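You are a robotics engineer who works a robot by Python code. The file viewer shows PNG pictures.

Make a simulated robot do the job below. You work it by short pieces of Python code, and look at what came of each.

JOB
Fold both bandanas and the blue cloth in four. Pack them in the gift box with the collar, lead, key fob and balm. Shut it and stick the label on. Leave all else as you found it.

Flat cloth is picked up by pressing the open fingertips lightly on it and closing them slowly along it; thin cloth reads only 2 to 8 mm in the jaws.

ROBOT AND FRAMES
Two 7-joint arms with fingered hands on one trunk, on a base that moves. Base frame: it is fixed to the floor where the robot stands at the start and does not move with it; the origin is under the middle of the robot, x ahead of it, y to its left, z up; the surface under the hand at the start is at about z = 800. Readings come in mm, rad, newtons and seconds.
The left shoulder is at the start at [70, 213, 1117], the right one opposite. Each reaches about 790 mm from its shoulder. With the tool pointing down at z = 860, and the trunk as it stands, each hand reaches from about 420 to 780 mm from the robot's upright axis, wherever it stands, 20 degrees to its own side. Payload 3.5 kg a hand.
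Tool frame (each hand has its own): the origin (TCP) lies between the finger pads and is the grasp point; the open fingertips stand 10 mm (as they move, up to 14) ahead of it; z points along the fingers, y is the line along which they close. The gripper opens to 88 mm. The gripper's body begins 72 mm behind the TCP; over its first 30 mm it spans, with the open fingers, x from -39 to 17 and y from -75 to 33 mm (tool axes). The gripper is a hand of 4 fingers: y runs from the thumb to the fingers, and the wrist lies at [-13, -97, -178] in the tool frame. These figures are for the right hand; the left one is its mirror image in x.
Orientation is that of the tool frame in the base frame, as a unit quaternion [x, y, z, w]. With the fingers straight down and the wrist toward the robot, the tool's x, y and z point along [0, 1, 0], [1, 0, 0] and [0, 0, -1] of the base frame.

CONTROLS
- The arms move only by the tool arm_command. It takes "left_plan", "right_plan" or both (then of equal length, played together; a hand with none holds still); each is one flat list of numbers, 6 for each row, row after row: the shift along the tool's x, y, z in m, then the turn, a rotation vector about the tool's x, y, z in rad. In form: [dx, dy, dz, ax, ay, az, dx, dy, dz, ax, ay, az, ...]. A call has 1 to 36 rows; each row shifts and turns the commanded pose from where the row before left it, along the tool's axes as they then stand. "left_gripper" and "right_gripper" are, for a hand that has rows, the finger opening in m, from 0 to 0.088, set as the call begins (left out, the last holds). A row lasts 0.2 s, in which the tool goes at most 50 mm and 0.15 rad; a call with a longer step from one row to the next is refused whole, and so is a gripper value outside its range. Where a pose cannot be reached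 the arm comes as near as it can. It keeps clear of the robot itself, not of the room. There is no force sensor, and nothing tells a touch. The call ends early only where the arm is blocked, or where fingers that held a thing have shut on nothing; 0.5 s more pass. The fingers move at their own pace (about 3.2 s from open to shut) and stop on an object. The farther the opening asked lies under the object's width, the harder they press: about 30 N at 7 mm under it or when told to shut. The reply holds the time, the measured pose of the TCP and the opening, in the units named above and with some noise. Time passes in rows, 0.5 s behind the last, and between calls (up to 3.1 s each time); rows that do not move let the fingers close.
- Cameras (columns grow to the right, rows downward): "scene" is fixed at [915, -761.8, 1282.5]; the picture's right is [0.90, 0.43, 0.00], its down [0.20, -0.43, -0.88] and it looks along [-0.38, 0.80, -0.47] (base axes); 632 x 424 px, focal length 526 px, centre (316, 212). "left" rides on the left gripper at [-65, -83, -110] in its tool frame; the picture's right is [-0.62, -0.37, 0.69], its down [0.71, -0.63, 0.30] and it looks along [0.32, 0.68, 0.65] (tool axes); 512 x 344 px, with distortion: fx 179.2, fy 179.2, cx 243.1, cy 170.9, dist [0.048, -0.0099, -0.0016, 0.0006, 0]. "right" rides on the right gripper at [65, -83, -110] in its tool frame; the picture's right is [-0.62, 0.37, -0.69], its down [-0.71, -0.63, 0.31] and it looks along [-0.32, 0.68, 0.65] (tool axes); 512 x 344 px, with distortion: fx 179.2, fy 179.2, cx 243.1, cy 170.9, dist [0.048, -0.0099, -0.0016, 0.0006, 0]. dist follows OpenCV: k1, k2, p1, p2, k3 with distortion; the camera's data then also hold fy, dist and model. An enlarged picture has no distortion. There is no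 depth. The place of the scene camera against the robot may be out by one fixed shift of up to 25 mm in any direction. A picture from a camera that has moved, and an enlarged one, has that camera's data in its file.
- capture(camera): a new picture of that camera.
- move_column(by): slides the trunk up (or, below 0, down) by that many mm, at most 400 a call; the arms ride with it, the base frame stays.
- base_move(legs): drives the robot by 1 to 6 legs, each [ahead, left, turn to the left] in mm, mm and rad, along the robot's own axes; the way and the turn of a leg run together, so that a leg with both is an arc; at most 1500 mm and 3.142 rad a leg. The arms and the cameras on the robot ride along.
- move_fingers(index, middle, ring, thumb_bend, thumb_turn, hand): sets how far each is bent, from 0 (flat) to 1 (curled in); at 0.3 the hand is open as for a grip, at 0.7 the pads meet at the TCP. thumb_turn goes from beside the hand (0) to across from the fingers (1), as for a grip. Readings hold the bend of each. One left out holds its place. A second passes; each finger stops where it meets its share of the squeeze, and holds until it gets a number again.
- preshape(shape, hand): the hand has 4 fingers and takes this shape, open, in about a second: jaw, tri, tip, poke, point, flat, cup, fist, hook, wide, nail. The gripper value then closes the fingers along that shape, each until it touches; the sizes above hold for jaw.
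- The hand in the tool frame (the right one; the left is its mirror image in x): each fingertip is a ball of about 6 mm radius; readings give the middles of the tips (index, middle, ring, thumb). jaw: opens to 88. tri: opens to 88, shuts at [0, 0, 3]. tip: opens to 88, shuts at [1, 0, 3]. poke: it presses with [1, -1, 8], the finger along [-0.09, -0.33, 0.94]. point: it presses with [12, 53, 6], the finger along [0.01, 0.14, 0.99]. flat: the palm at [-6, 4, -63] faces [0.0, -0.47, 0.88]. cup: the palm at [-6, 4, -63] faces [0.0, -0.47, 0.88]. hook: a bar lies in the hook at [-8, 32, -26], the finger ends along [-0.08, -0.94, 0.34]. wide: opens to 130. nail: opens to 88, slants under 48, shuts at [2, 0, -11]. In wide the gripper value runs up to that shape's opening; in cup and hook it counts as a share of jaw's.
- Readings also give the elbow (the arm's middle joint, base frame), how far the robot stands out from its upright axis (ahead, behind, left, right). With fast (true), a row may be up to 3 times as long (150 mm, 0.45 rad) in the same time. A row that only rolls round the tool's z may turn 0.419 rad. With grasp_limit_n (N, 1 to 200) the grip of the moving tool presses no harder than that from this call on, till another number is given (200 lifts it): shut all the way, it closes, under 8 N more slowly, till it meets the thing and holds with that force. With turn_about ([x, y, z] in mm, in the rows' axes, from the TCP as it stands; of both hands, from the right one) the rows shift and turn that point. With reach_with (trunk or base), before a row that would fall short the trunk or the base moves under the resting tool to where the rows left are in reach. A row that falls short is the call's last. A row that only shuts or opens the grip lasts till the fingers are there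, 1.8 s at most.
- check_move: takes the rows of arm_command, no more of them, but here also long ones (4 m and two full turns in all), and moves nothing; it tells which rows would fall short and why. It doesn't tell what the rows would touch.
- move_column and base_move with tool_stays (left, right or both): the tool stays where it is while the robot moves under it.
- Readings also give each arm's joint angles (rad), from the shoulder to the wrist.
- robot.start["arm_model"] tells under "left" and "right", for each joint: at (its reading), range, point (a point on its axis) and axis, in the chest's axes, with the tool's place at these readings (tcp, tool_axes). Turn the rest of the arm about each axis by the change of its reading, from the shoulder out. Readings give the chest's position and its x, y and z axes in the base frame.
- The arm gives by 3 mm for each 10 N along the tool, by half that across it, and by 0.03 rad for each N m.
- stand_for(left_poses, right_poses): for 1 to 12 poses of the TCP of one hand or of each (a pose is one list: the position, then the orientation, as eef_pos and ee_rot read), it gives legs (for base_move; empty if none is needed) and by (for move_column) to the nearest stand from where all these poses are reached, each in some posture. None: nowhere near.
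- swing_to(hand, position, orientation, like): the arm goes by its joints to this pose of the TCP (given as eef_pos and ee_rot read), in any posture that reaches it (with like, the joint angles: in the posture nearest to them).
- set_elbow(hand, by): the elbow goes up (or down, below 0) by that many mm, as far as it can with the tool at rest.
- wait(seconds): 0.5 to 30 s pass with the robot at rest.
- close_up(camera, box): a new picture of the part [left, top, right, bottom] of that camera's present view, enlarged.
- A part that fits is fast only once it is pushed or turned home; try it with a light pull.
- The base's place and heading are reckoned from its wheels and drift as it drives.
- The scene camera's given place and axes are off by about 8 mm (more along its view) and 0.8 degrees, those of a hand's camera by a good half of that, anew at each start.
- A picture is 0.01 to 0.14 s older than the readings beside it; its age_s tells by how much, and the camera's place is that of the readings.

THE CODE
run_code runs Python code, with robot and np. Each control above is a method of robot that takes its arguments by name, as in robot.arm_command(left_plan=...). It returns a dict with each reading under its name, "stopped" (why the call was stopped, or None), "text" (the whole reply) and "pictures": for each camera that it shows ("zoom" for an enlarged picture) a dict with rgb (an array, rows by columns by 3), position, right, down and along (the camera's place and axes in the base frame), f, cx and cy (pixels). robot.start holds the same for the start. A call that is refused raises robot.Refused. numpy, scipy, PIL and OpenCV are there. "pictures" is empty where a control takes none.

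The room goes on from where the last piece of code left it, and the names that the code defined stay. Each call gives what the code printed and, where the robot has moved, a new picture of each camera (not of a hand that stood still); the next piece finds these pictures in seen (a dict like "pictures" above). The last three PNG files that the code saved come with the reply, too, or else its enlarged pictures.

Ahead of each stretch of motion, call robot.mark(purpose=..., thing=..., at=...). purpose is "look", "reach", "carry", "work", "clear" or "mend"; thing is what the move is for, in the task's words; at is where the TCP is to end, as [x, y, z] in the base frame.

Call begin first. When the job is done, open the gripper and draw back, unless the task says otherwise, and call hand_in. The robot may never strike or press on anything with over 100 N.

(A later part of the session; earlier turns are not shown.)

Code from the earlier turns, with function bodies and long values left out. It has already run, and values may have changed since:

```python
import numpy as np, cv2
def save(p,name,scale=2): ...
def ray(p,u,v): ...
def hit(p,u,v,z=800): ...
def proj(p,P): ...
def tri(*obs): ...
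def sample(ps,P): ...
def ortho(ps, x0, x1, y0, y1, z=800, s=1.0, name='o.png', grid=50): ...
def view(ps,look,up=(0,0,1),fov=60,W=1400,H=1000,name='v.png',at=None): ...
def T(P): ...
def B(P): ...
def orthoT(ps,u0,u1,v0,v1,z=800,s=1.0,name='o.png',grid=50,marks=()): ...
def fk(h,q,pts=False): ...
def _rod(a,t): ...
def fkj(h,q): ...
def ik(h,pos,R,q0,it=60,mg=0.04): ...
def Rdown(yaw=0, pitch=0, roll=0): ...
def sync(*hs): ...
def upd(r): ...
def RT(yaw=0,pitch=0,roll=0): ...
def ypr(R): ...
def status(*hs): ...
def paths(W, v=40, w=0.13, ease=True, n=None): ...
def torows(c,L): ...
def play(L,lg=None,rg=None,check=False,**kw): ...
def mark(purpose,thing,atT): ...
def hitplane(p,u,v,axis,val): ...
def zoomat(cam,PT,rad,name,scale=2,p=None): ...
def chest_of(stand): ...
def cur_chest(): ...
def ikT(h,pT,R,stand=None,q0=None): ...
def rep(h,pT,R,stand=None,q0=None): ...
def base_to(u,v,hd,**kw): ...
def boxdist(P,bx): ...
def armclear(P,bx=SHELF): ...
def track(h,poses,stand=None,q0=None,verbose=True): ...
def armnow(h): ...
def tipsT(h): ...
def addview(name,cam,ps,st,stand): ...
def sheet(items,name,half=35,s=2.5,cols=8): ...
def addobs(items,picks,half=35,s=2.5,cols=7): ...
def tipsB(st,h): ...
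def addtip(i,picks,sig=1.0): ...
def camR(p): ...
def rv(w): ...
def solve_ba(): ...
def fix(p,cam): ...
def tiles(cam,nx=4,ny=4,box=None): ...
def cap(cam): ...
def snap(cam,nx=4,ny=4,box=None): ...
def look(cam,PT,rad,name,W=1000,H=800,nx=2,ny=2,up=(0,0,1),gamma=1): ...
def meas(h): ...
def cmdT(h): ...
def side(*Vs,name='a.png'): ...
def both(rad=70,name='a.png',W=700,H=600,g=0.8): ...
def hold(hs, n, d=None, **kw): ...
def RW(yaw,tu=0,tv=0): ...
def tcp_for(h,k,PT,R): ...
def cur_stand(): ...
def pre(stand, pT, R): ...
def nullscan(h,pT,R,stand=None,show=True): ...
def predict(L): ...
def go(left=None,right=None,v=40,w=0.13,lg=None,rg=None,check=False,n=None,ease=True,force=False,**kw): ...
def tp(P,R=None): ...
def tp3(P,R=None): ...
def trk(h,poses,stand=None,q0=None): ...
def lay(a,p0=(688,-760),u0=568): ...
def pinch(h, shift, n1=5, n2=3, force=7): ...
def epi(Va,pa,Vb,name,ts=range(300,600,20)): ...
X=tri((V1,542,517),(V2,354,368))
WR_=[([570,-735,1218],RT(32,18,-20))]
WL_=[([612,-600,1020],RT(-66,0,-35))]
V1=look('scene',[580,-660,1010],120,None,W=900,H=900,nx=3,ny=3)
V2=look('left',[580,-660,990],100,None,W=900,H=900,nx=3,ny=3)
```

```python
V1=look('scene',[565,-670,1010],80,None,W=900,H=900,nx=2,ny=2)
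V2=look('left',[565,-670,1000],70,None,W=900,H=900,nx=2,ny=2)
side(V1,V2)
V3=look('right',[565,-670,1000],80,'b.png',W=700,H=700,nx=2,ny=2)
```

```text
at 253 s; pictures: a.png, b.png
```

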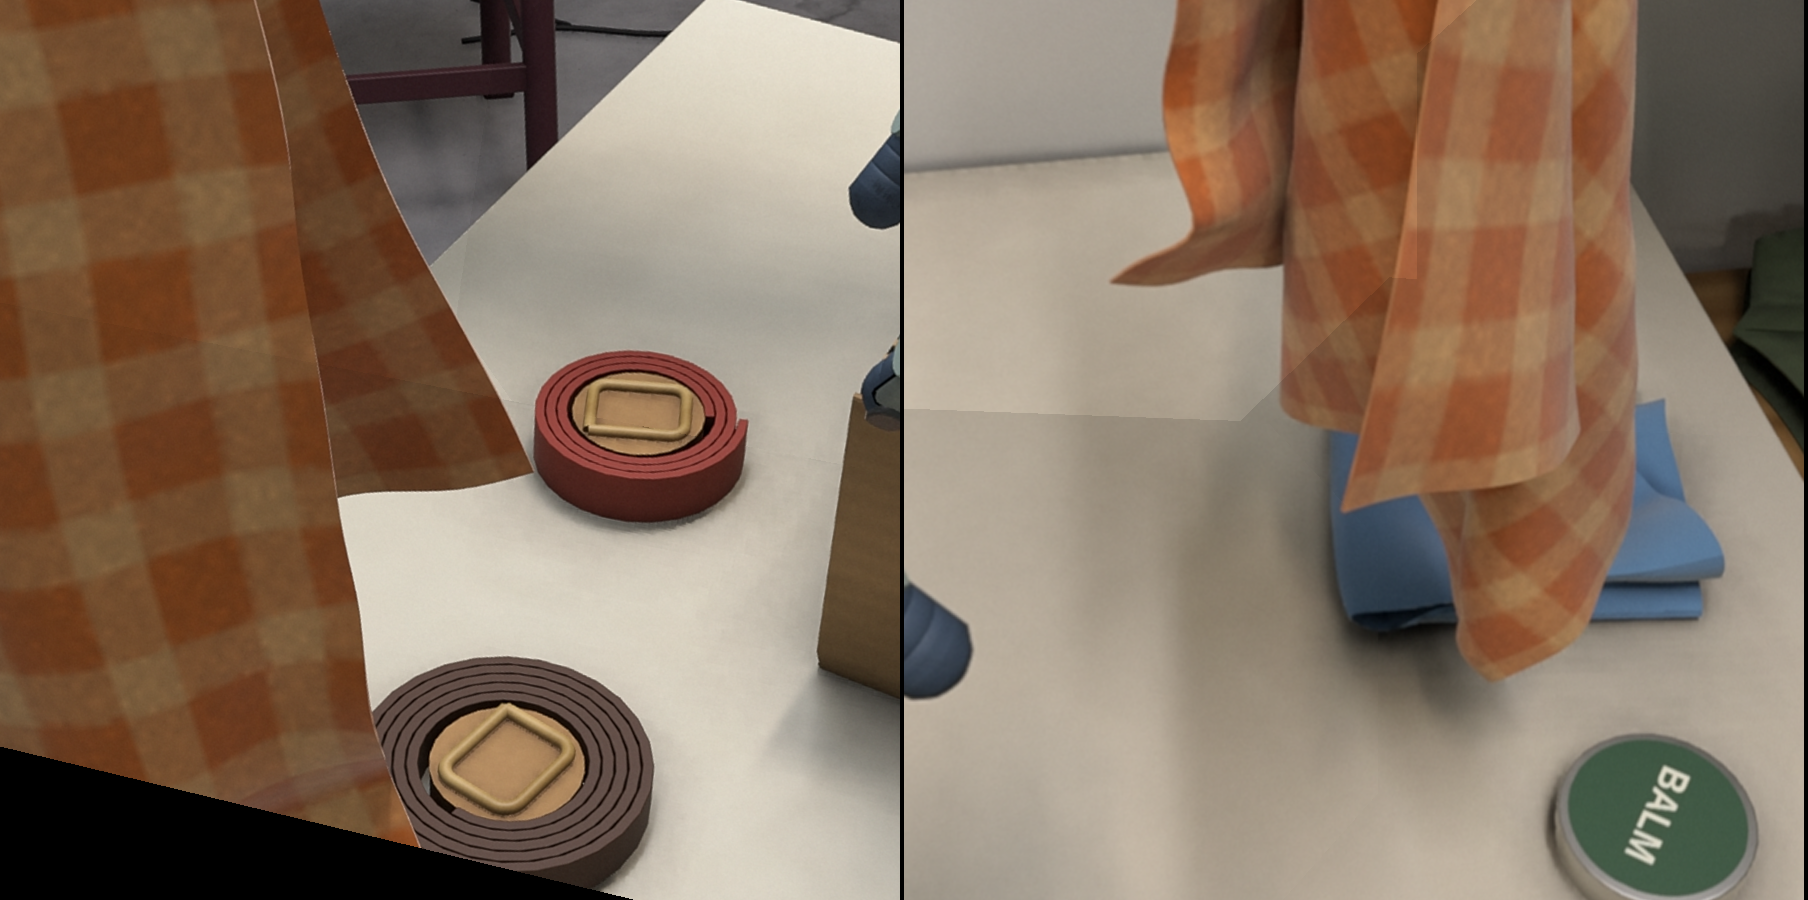

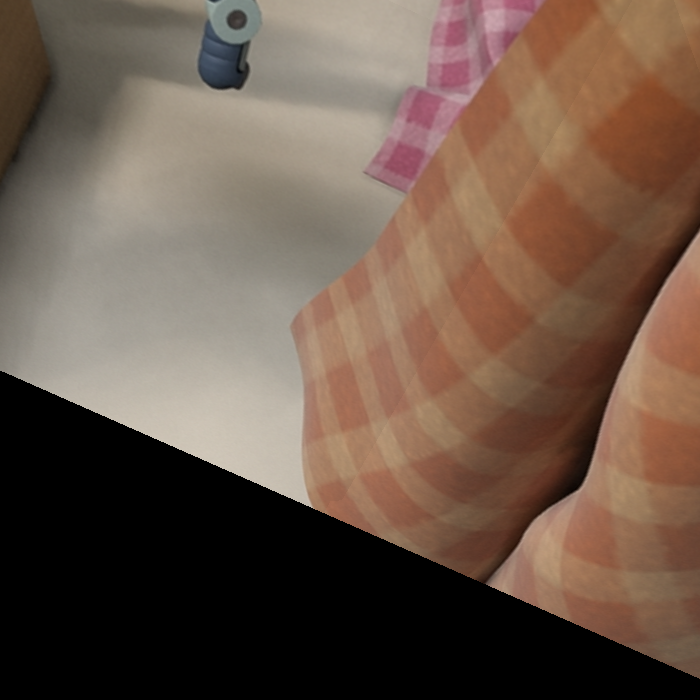

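```python
for ob in [((V1,533,471),(V2,438,513),(V3,291,326)),((V1,533,471),(V2,438,513)),((V2,438,513),(V3,291,326))]:
    X=tri(*ob);print(T(X[0]).round(1),X[1])
X=tri((V2,660,465),(V3,312,510));print('bottom edge',T(X[0]).round(1),X[1])
X=tri((V2,207,283),(V1,420,900));print('other corner?',T(X[0]).round(1),X[1])
epi(V1,(415,238),V2,'a.png',range(340,480,10))
```

```text
[ 570.4 -655.3  998.5] [3.4, 2.6, 1.9]
[ 571.6 -656.   999.5] [2.8, 2.8]
[ 568.3 -655.7 1000.4] [0.9, 0.9]
bottom edge [ 529.4 -671.1  990. ] [0.5, 0.5]
other corner? [ 602.1 -742.5  984.5] [0.2, 0.2]
at 253 s; pictures: a.png
```

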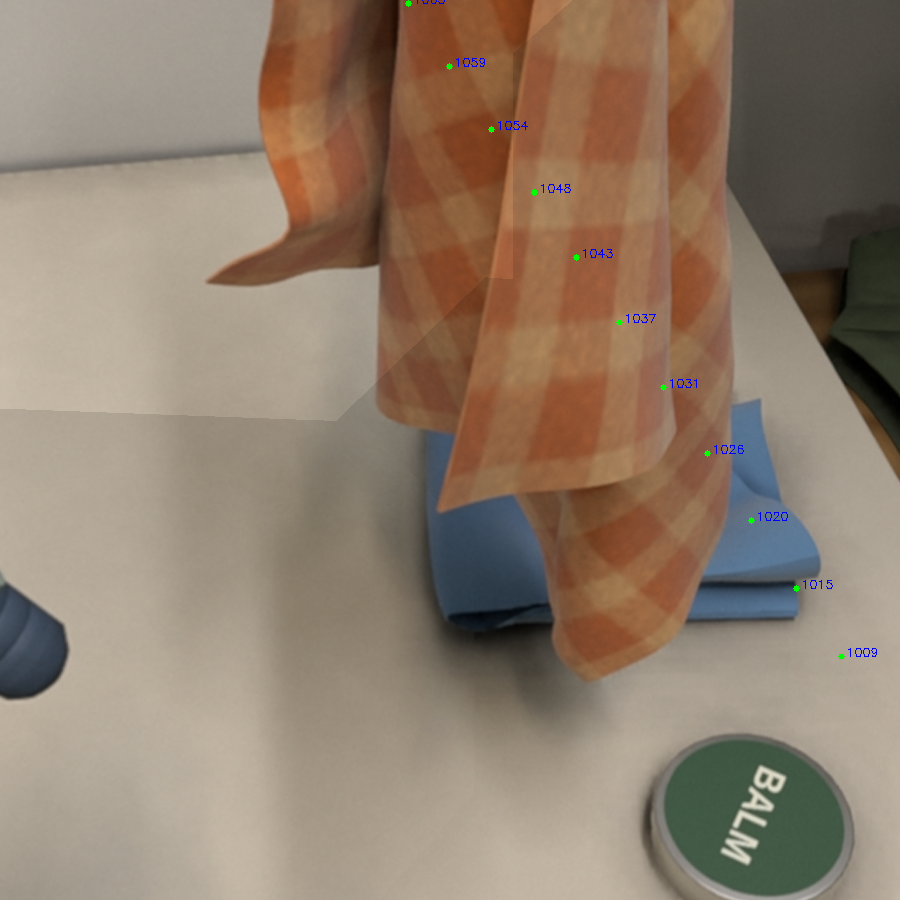

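```python
Rl=RT(-65,-5,-35)
mark('mend','orange bandana',[557,-666,1013])
go(left=[([592,-650,1018],Rl),([556.5,-666.5,1013.5],Rl)],v=[20,14],lg=38)
status('left');print(tipsT('left'))
V1=look('scene',[565,-665,1010],60,None,W=800,H=800,nx=2,ny=2)
V2=look('left',[560,-665,1010],50,None,W=800,H=800,nx=2,ny=2)
side(V1,V2)
```

```text
left T [ 556.8 -664.8 1011.7] ypr [-65.3  -4.9 -35.3] w 38.4 err [ 0.3  1.7 -1.8] elb [ 572.8 -266.7 1251.2] q [2.34, 0.72, 0.86, 1.93, 0.35, -0.42, -0.38]
t 255.2 stopped None base T [ 142.8 -443.7] -34.6 chest z 1099.2
[[ 566.6 -688.8 1007.1]
 [ 582.6 -651.6 1040.9]
 [ 595.6 -643.8 1037.7]
 [ 544.4 -642.  1012.6]]
at 255 s; pictures: scene, left, a.png
```

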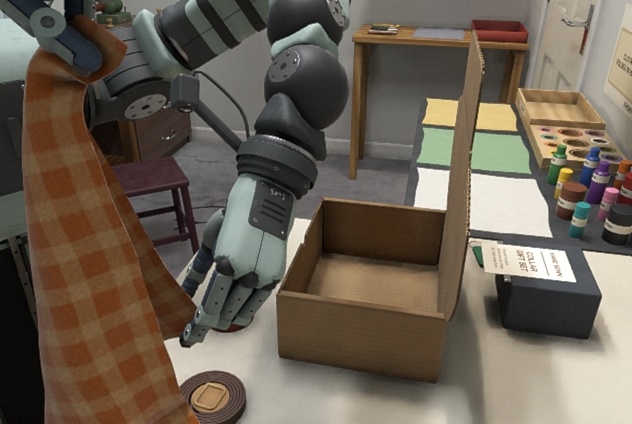

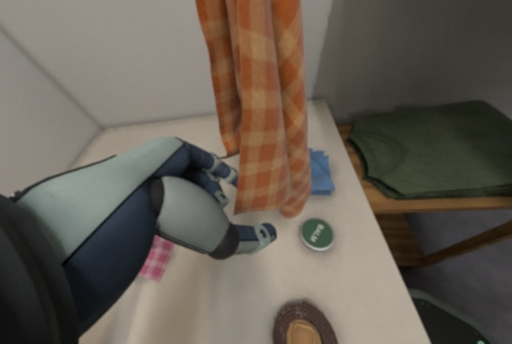

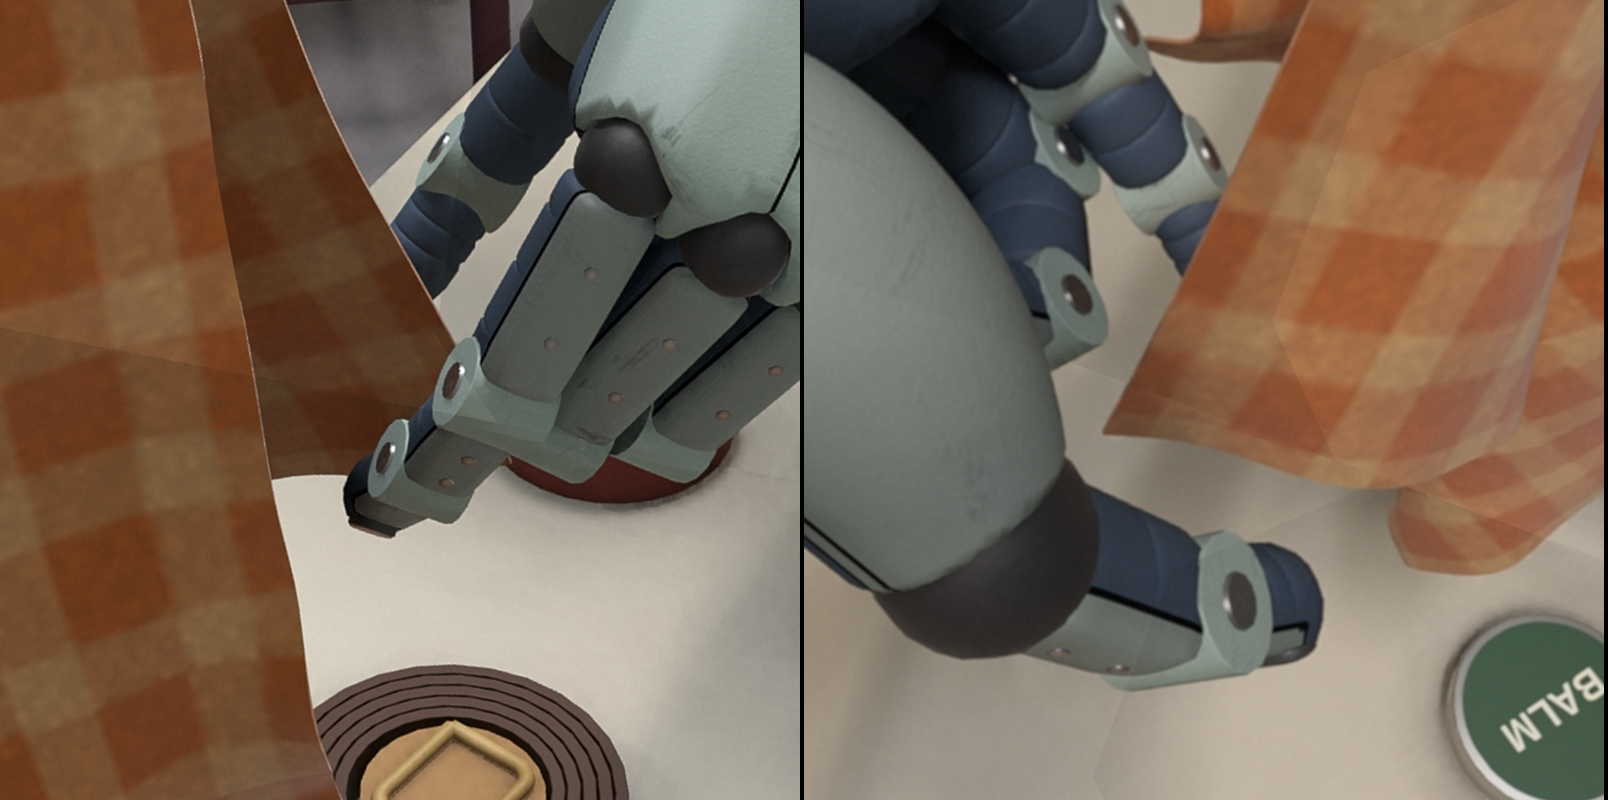

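```python
pinch('left',[0,-1,3],n1=3,n2=4,force=15)
status('left');print(tipsT('left'))
V1=look('scene',[565,-665,1010],60,None,W=800,H=800,nx=2,ny=2)
V2=look('left',[560,-665,1010],50,None,W=800,H=800,nx=2,ny=2)
side(V1,V2)
```

```text
left T [ 557.5 -665.6 1014.6] ypr [-65.3  -4.9 -35.3] w 1.6 err [ 1.   1.9 -1.9] elb [ 571.6 -267.3 1251.8] q [2.35, 0.72, 0.86, 1.92, 0.35, -0.43, -0.38]
t 257.1 stopped None base T [ 142.8 -443.7] -34.6 chest z 1099.2
[[ 558.7 -674.1 1012.5]
 [ 583.4 -652.4 1043.8]
 [ 596.3 -644.6 1040.6]
 [ 554.1 -661.  1012.4]]
at 258 s; pictures: scene, left, a.png
```

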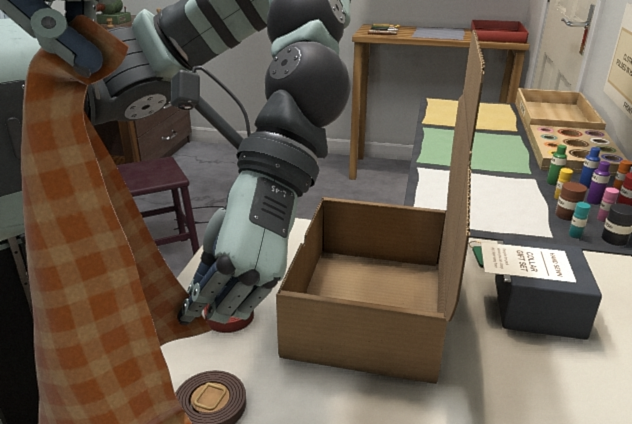

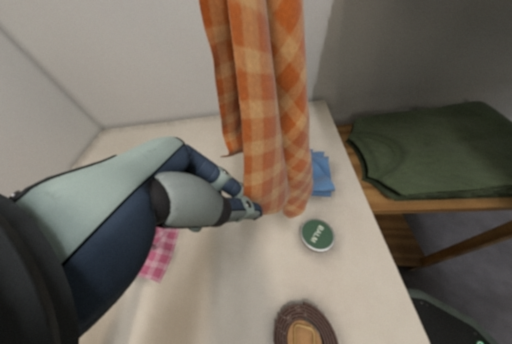

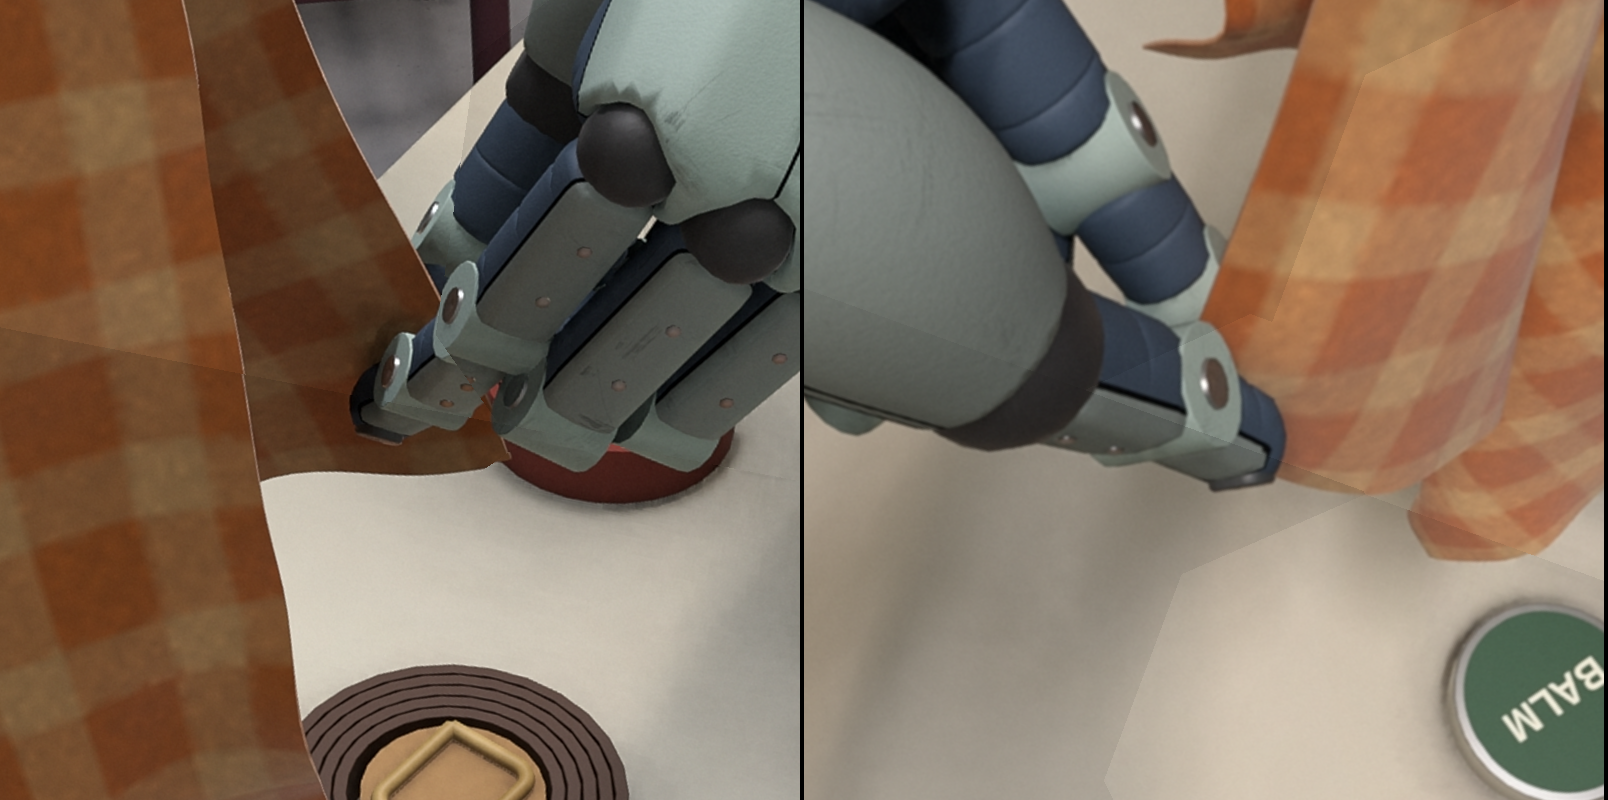

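```python
cs=[np.array(c,float) for c in [(570,-685,1116),(585,-672,1114),(598,-645,1112),(610,-620,1112)]]
ss=[(-5,165,-125),(0,205,0),(10,160,128),(20,80,185)]
RLs=[RT(-55,0,-25),RT(-45,8,-12),RT(-40,15,-5),RT(-40,20,0)]
RRs=[RT(15,15,-10),RT(-10,10,5),RT(-25,5,20),RT(-35,0,30)]
WL_=[(c+np.array(s)/2,R) for c,s,R in zip(cs,ss,RLs)];WR_=[(c-np.array(s)/2,R) for c,s,R in zip(cs,ss,RRs)]
trk('left',WL_);trk('right',WR_)
go(left=WL_,right=WR_,v=28,check=True)
```

```text
l [ 568. -602. 1054.] [-55.  -0. -25.] OK q 2.66 0.87 0.81 2.15 0.58 -0.29 -0.33 elb [ 537. -198. 1273.] j5 [ 560. -419. 1251.] {'shelf': 345, 'wing': 157, 'lid': 154} cam [ 510. -542. 1181.]
   l [ 585. -570. 1114.] [-45.   8. -12.] OK q 2.93 0.82 0.84 2.22 0.83 -0.22 -0.23 elb [ 490. -179. 1307.] j5 [ 496. -403. 1309.] {'shelf': 384, 'wing': 197, 'lid': 182} cam [ 486. -528. 1222.]
   l [ 603. -565. 1176.] [-40.  15.  -5.] OK q 2.93 0.76 1.04 2.12 1.08 -0.20 -0.25 elb [ 480. -191. 1322.] j5 [ 465. -412. 1354.] {'shelf': 404, 'wing': 253, 'lid': 211} cam [ 483. -537. 1266.]
   l [ 620. -580. 1204.] [-40.  20.  -0.] OK q 2.93 0.66 1.04 2.03 1.10 -0.14 -0.30 elb [ 470. -212. 1338.] j5 [ 460. -433. 1369.] {'shelf': 412, 'wing': 292, 'lid': 235} cam [ 490. -555. 1279.]
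   r [ 572. -768. 1178.] [ 15.  15. -10.] OK q 2.65 0.41 0.95 1.65 0.51 -0.37 -0.87 elb [ 147. -820. 1338.] j5 [ 365. -775. 1349.] {'shelf': 133, 'wing': 404, 'lid': 425} cam [ 449. -714. 1251.]
   r [ 585. -774. 1114.] [-10.  10.   5.] OK q 2.53 0.35 0.96 1.67 0.64 -0.24 -0.46 elb [ 180. -822. 1325.] j5 [ 396. -766. 1308.] {'shelf': 129, 'wing': 365, 'lid': 406} cam [ 494. -703. 1213.]
   r [ 593. -725. 1048.] [-25.   5.  20.] OK q 2.39 0.32 1.03 1.80 0.66 -0.03 -0.04 elb [ 211. -832. 1301.] j5 [ 409. -740. 1251.] {'shelf': 118, 'wing': 319, 'lid': 374} cam [ 518. -664. 1166.]
   r [ 600. -660. 1020.] [-35.  -0.  30.] OK q 2.32 0.21 1.11 1.86 0.72 0.11 0.35 elb [ 244. -813. 1290.] j5 [ 416. -688. 1222.] {'shelf': 119, 'wing': 284, 'lid': 333} cam [ 533. -611. 1147.]
left {'shelf': 345, 'wing': 160, 'lid': 156} ik miss 0
right {'shelf': 118, 'wing': 282, 'lid': 331} ik miss 0
13 rows: every row is in reach
at 260 s; pictures: scene
```

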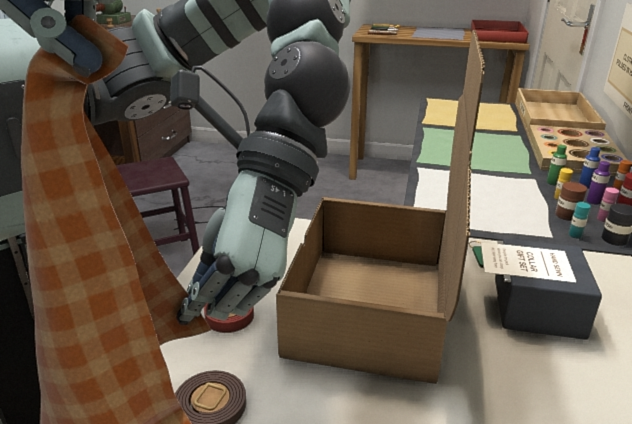

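```python
mark('mend','orange bandana',WL_[1][0])
go(left=WL_[:2],right=WR_[:2],v=28)
status()
V1=look('scene',[590,-690,1050],150,None,W=800,H=900,nx=2,ny=2)
V2=look('left',[585,-700,1020],170,None,W=900,H=900,nx=3,ny=3)
side(V1,V2)
V3=look('right',[585,-760,1080],110,'b.png',W=800,H=800,nx=2,ny=2)
```

```text
left T [ 586.2 -567.  1112.7] ypr [-45.1   8.3 -12.2] w 0.0 err [ 1.2  2.5 -1.3] elb [ 514.2 -177.2 1282.1] q [2.78, 0.91, 1.07, 2.24, 1.0, -0.2, -0.26]
right T [ 582.9 -774.  1113.8] ypr [-10.3  10.    5.1] w 0.0 err [-2.1  0.5 -0.2] elb [ 178.1 -825.2 1322.9] q [2.53, 0.35, 0.98, 1.68, 0.67, -0.23, -0.46]
t 261.8 stopped None base T [ 142.8 -443.7] -34.6 chest z 1098.6
at 263 s; pictures: scene, right, left, a.png, b.png
```

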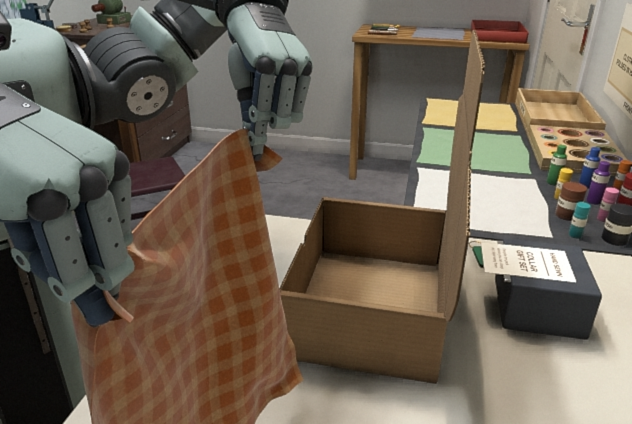

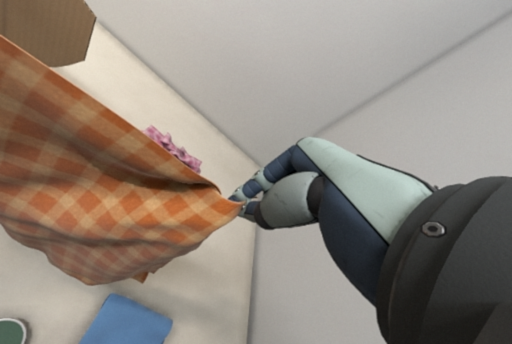

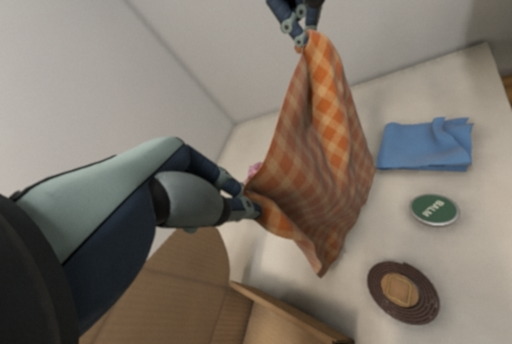

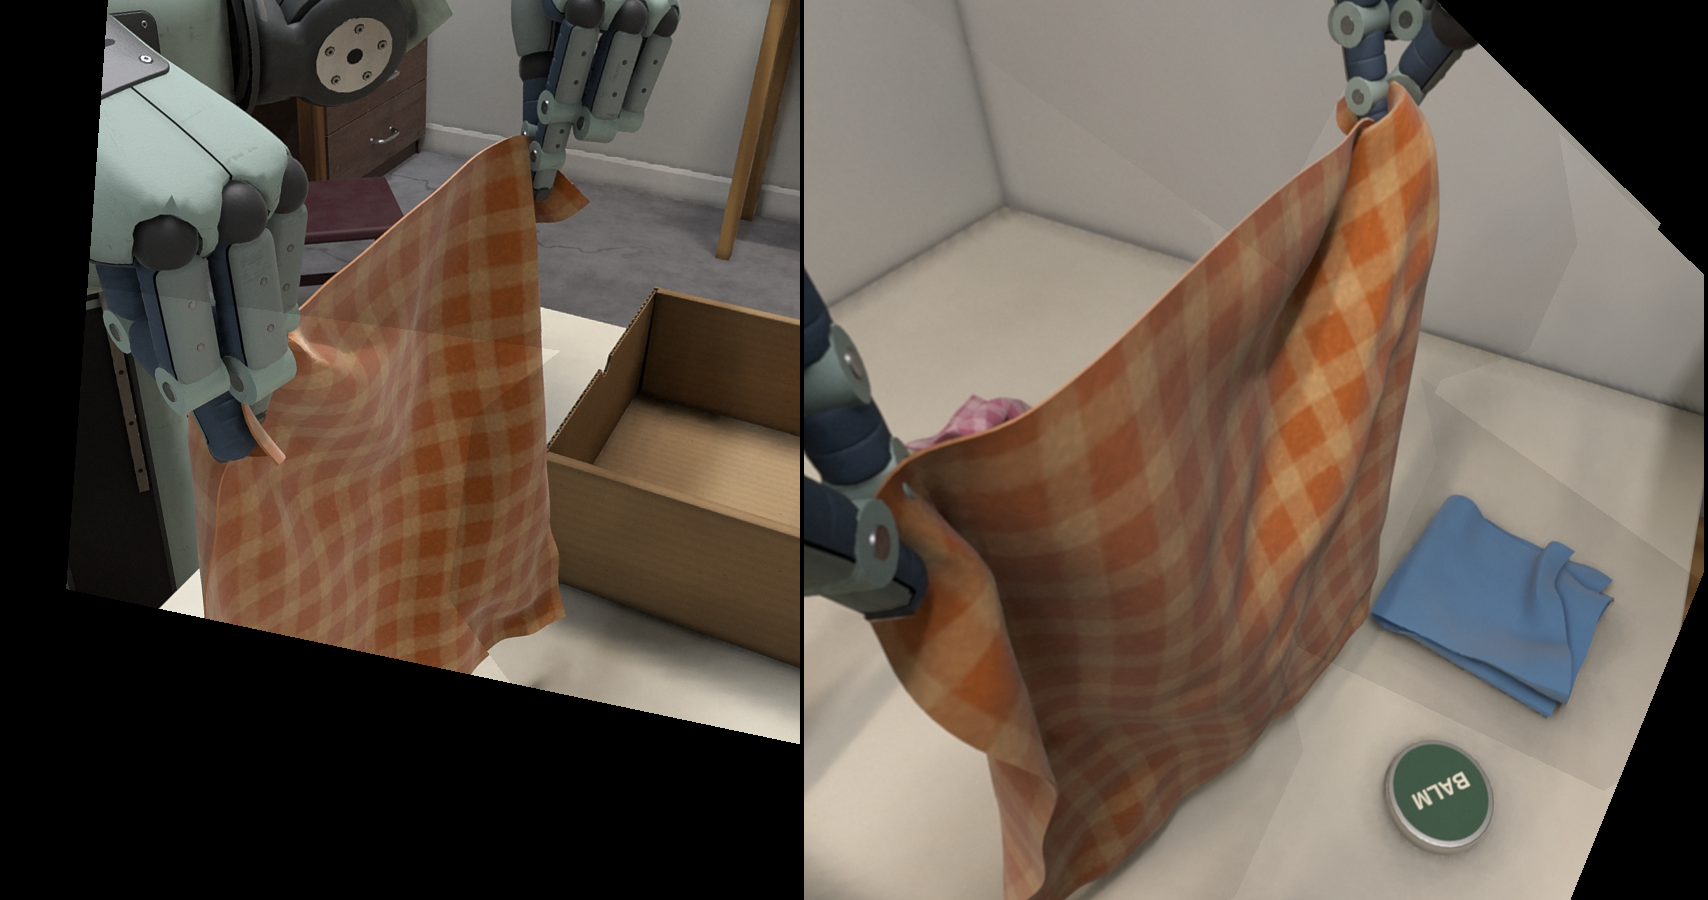

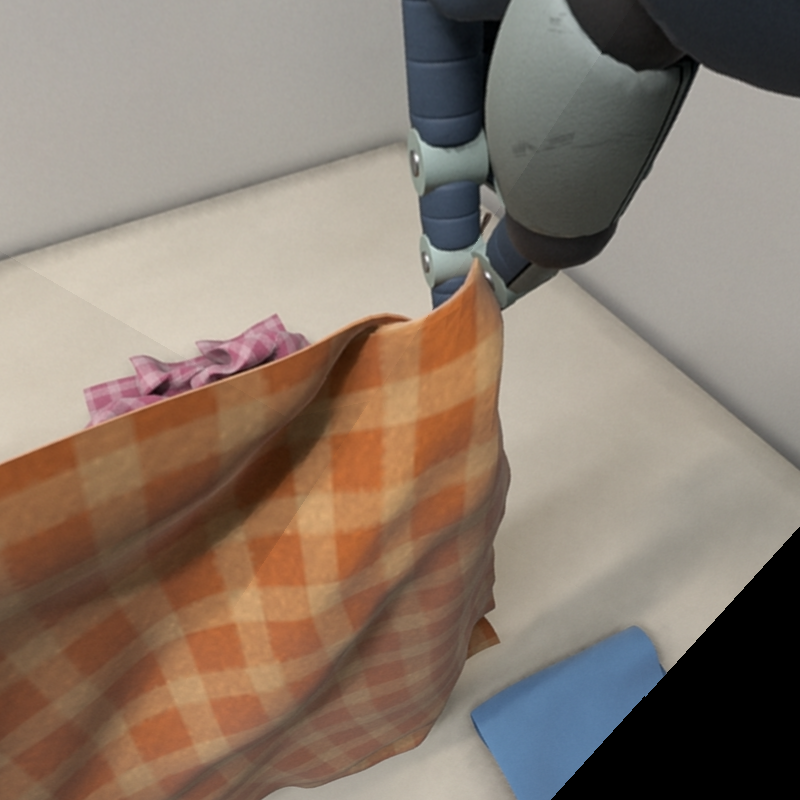

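```python
mark('mend','orange bandana',WR_[3][0])
go(left=WL_[2:],right=WR_[2:],v=28)
Rr=RT(-35,0,32)
go(right=[([594,-690,1020],Rr)],rg=44,n=6)
status()
for i in range(3): cap('scene')
V1=look('scene',[610,-620,1020],140,None,W=800,H=900,nx=2,ny=2)
V3=look('right',[605,-630,980],110,None,W=900,H=900,nx=2,ny=2)
side(V1,V3)
V2=look('left',[605,-620,980],130,'b.png',W=800,H=800,nx=2,ny=2)
```

```text
left T [ 621.3 -577.3 1202.7] ypr [-40.1  20.2  -0.2] w 0.0 err [ 1.3  2.7 -1.8] elb [ 491.8 -213.2 1321.1] q [2.82, 0.73, 1.21, 2.04, 1.24, -0.1, -0.33]
right T [ 592.4 -689.5 1019.9] ypr [-35.    0.2  32.1] w 44.4 err [-1.6  0.5 -0.1] elb [ 225.  -839.1 1282.9] q [2.31, 0.31, 1.09, 1.9, 0.67, 0.13, 0.29]
t 266.5 stopped None base T [ 142.8 -443.7] -34.6 chest z 1098.5
at 270 s; pictures: scene, right, left, a.png, b.png
```

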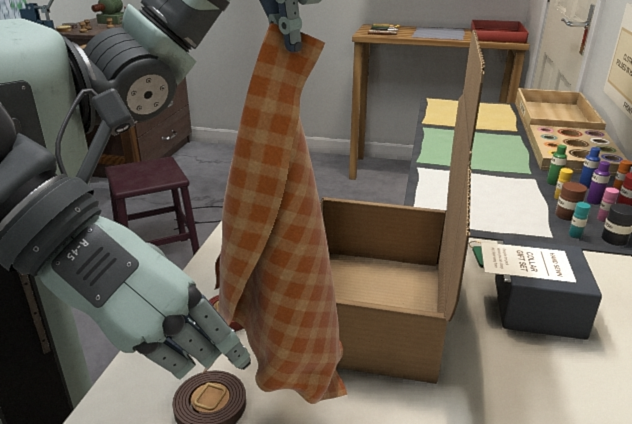

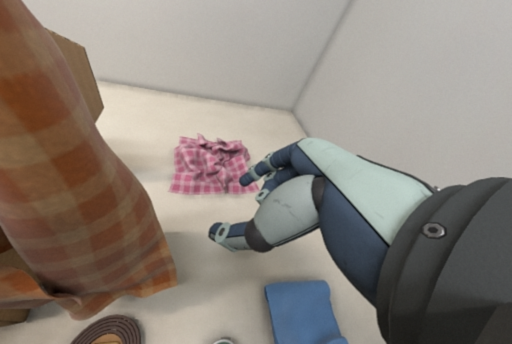

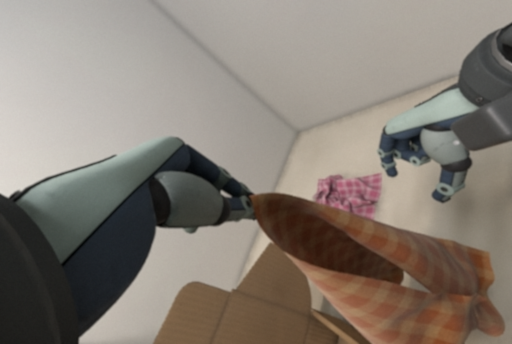

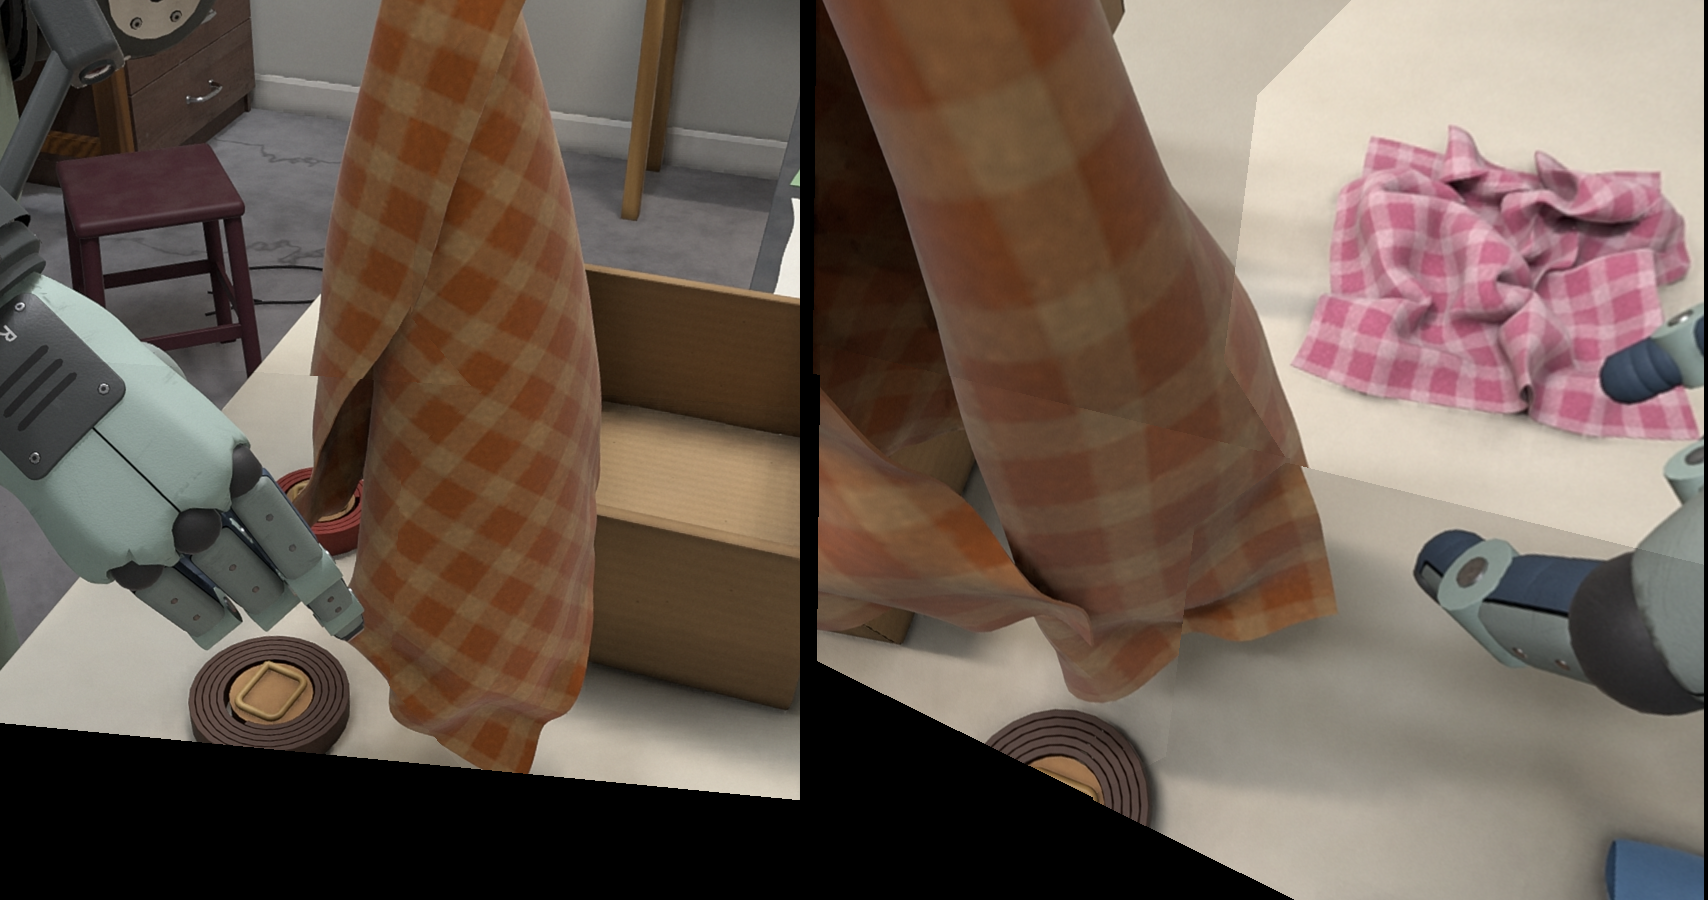

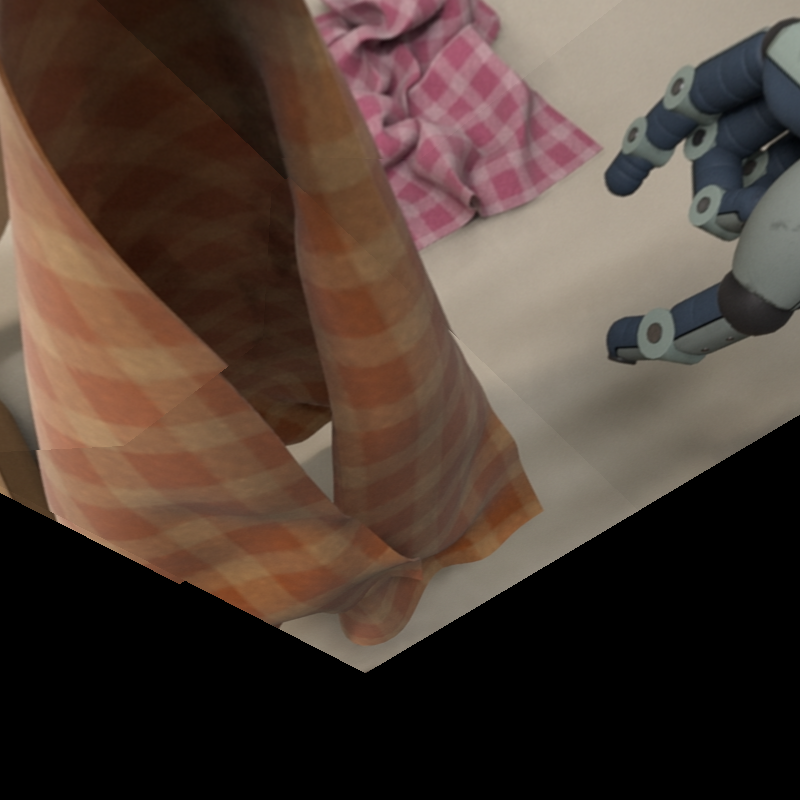

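```python
X=tri((V3,289,645),(V2,422,578));print(T(X[0]).round(1),X[1])
c_=T(X[0])
V1=look('scene',c_+[15,10,25],80,None,W=800,H=800,nx=2,ny=2)
V3=look('right',c_+[15,15,25],70,None,W=800,H=800,nx=2,ny=2)
side(V1,V3)
V2=look('left',c_+[15,15,25],80,'b.png',W=800,H=800,nx=2,ny=2)
print(T(V3['position']),T(V2['position']))
```

```text
[ 556.2 -598.5  957. ] [0.3, 0.3]
[ 520.7 -645.1 1148. ] [ 495.7 -553.2 1275. ]
at 274 s; pictures: a.png, b.png
```

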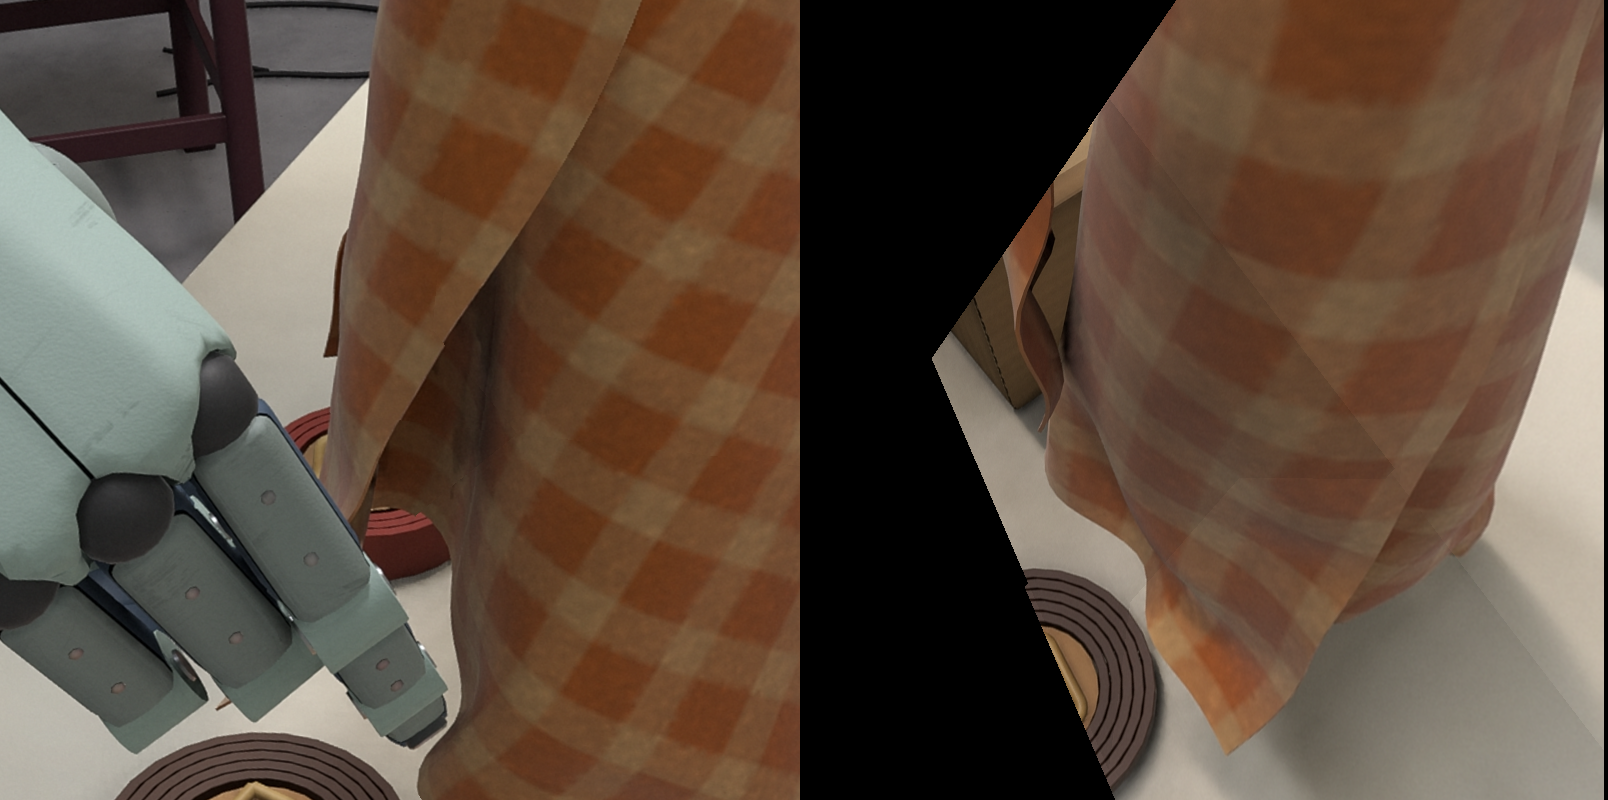

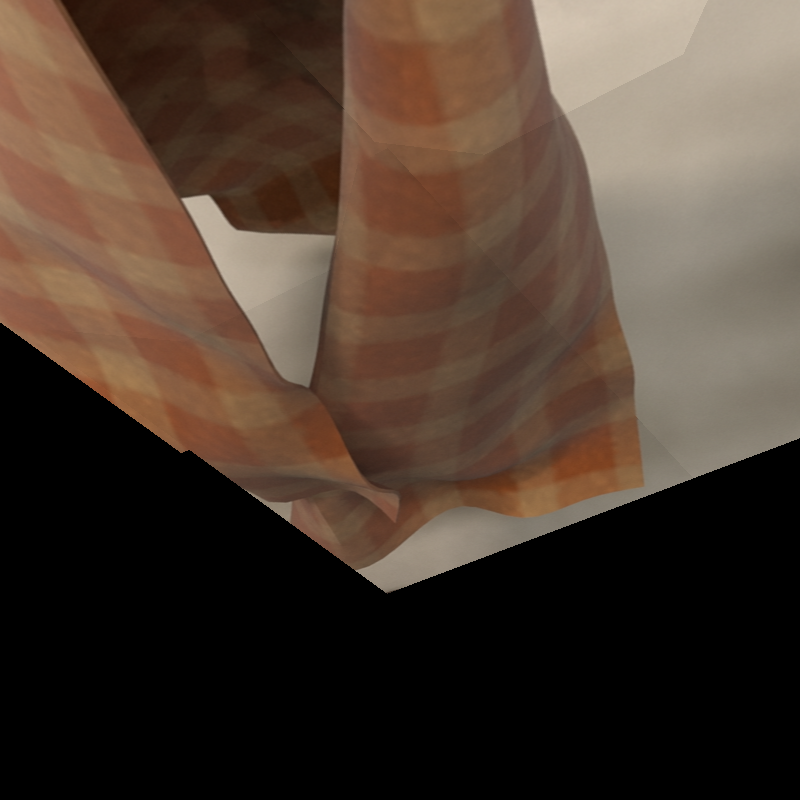

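```python
for ob in [((V1,218,708),(V2,642,487),(V3,426,753)),((V2,642,487),(V3,426,753)),((V1,218,708),(V3,426,753))]:
    X=tri(*ob);print(T(X[0]).round(1),X[1])
X=tri((V2,396,521),(V3,237,430));print('near corner',T(X[0]).round(1),X[1])
c_=[580,-640,960]
V1=look('scene',c_,110,None,W=800,H=800,nx=2,ny=2)
V3=look('right',c_,90,None,W=800,H=800,nx=2,ny=2,up=tuple(B([1,0,0])))
side(V1,V3)
V2=look('left',c_,90,'b.png',W=800,H=800,nx=2,ny=2,up=tuple(B([1,0,0])))
```

```text
[ 545.1 -630.1  925.4] [3.3, 4.0, 4.2]
[ 540.8 -628.8  949.2] [0.8, 0.8]
[ 544.3 -625.5  919.2] [1.7, 1.7]
near corner [ 546.1 -573.1  989.2] [1.3, 1.3]
at 274 s; pictures: a.png, b.png
```

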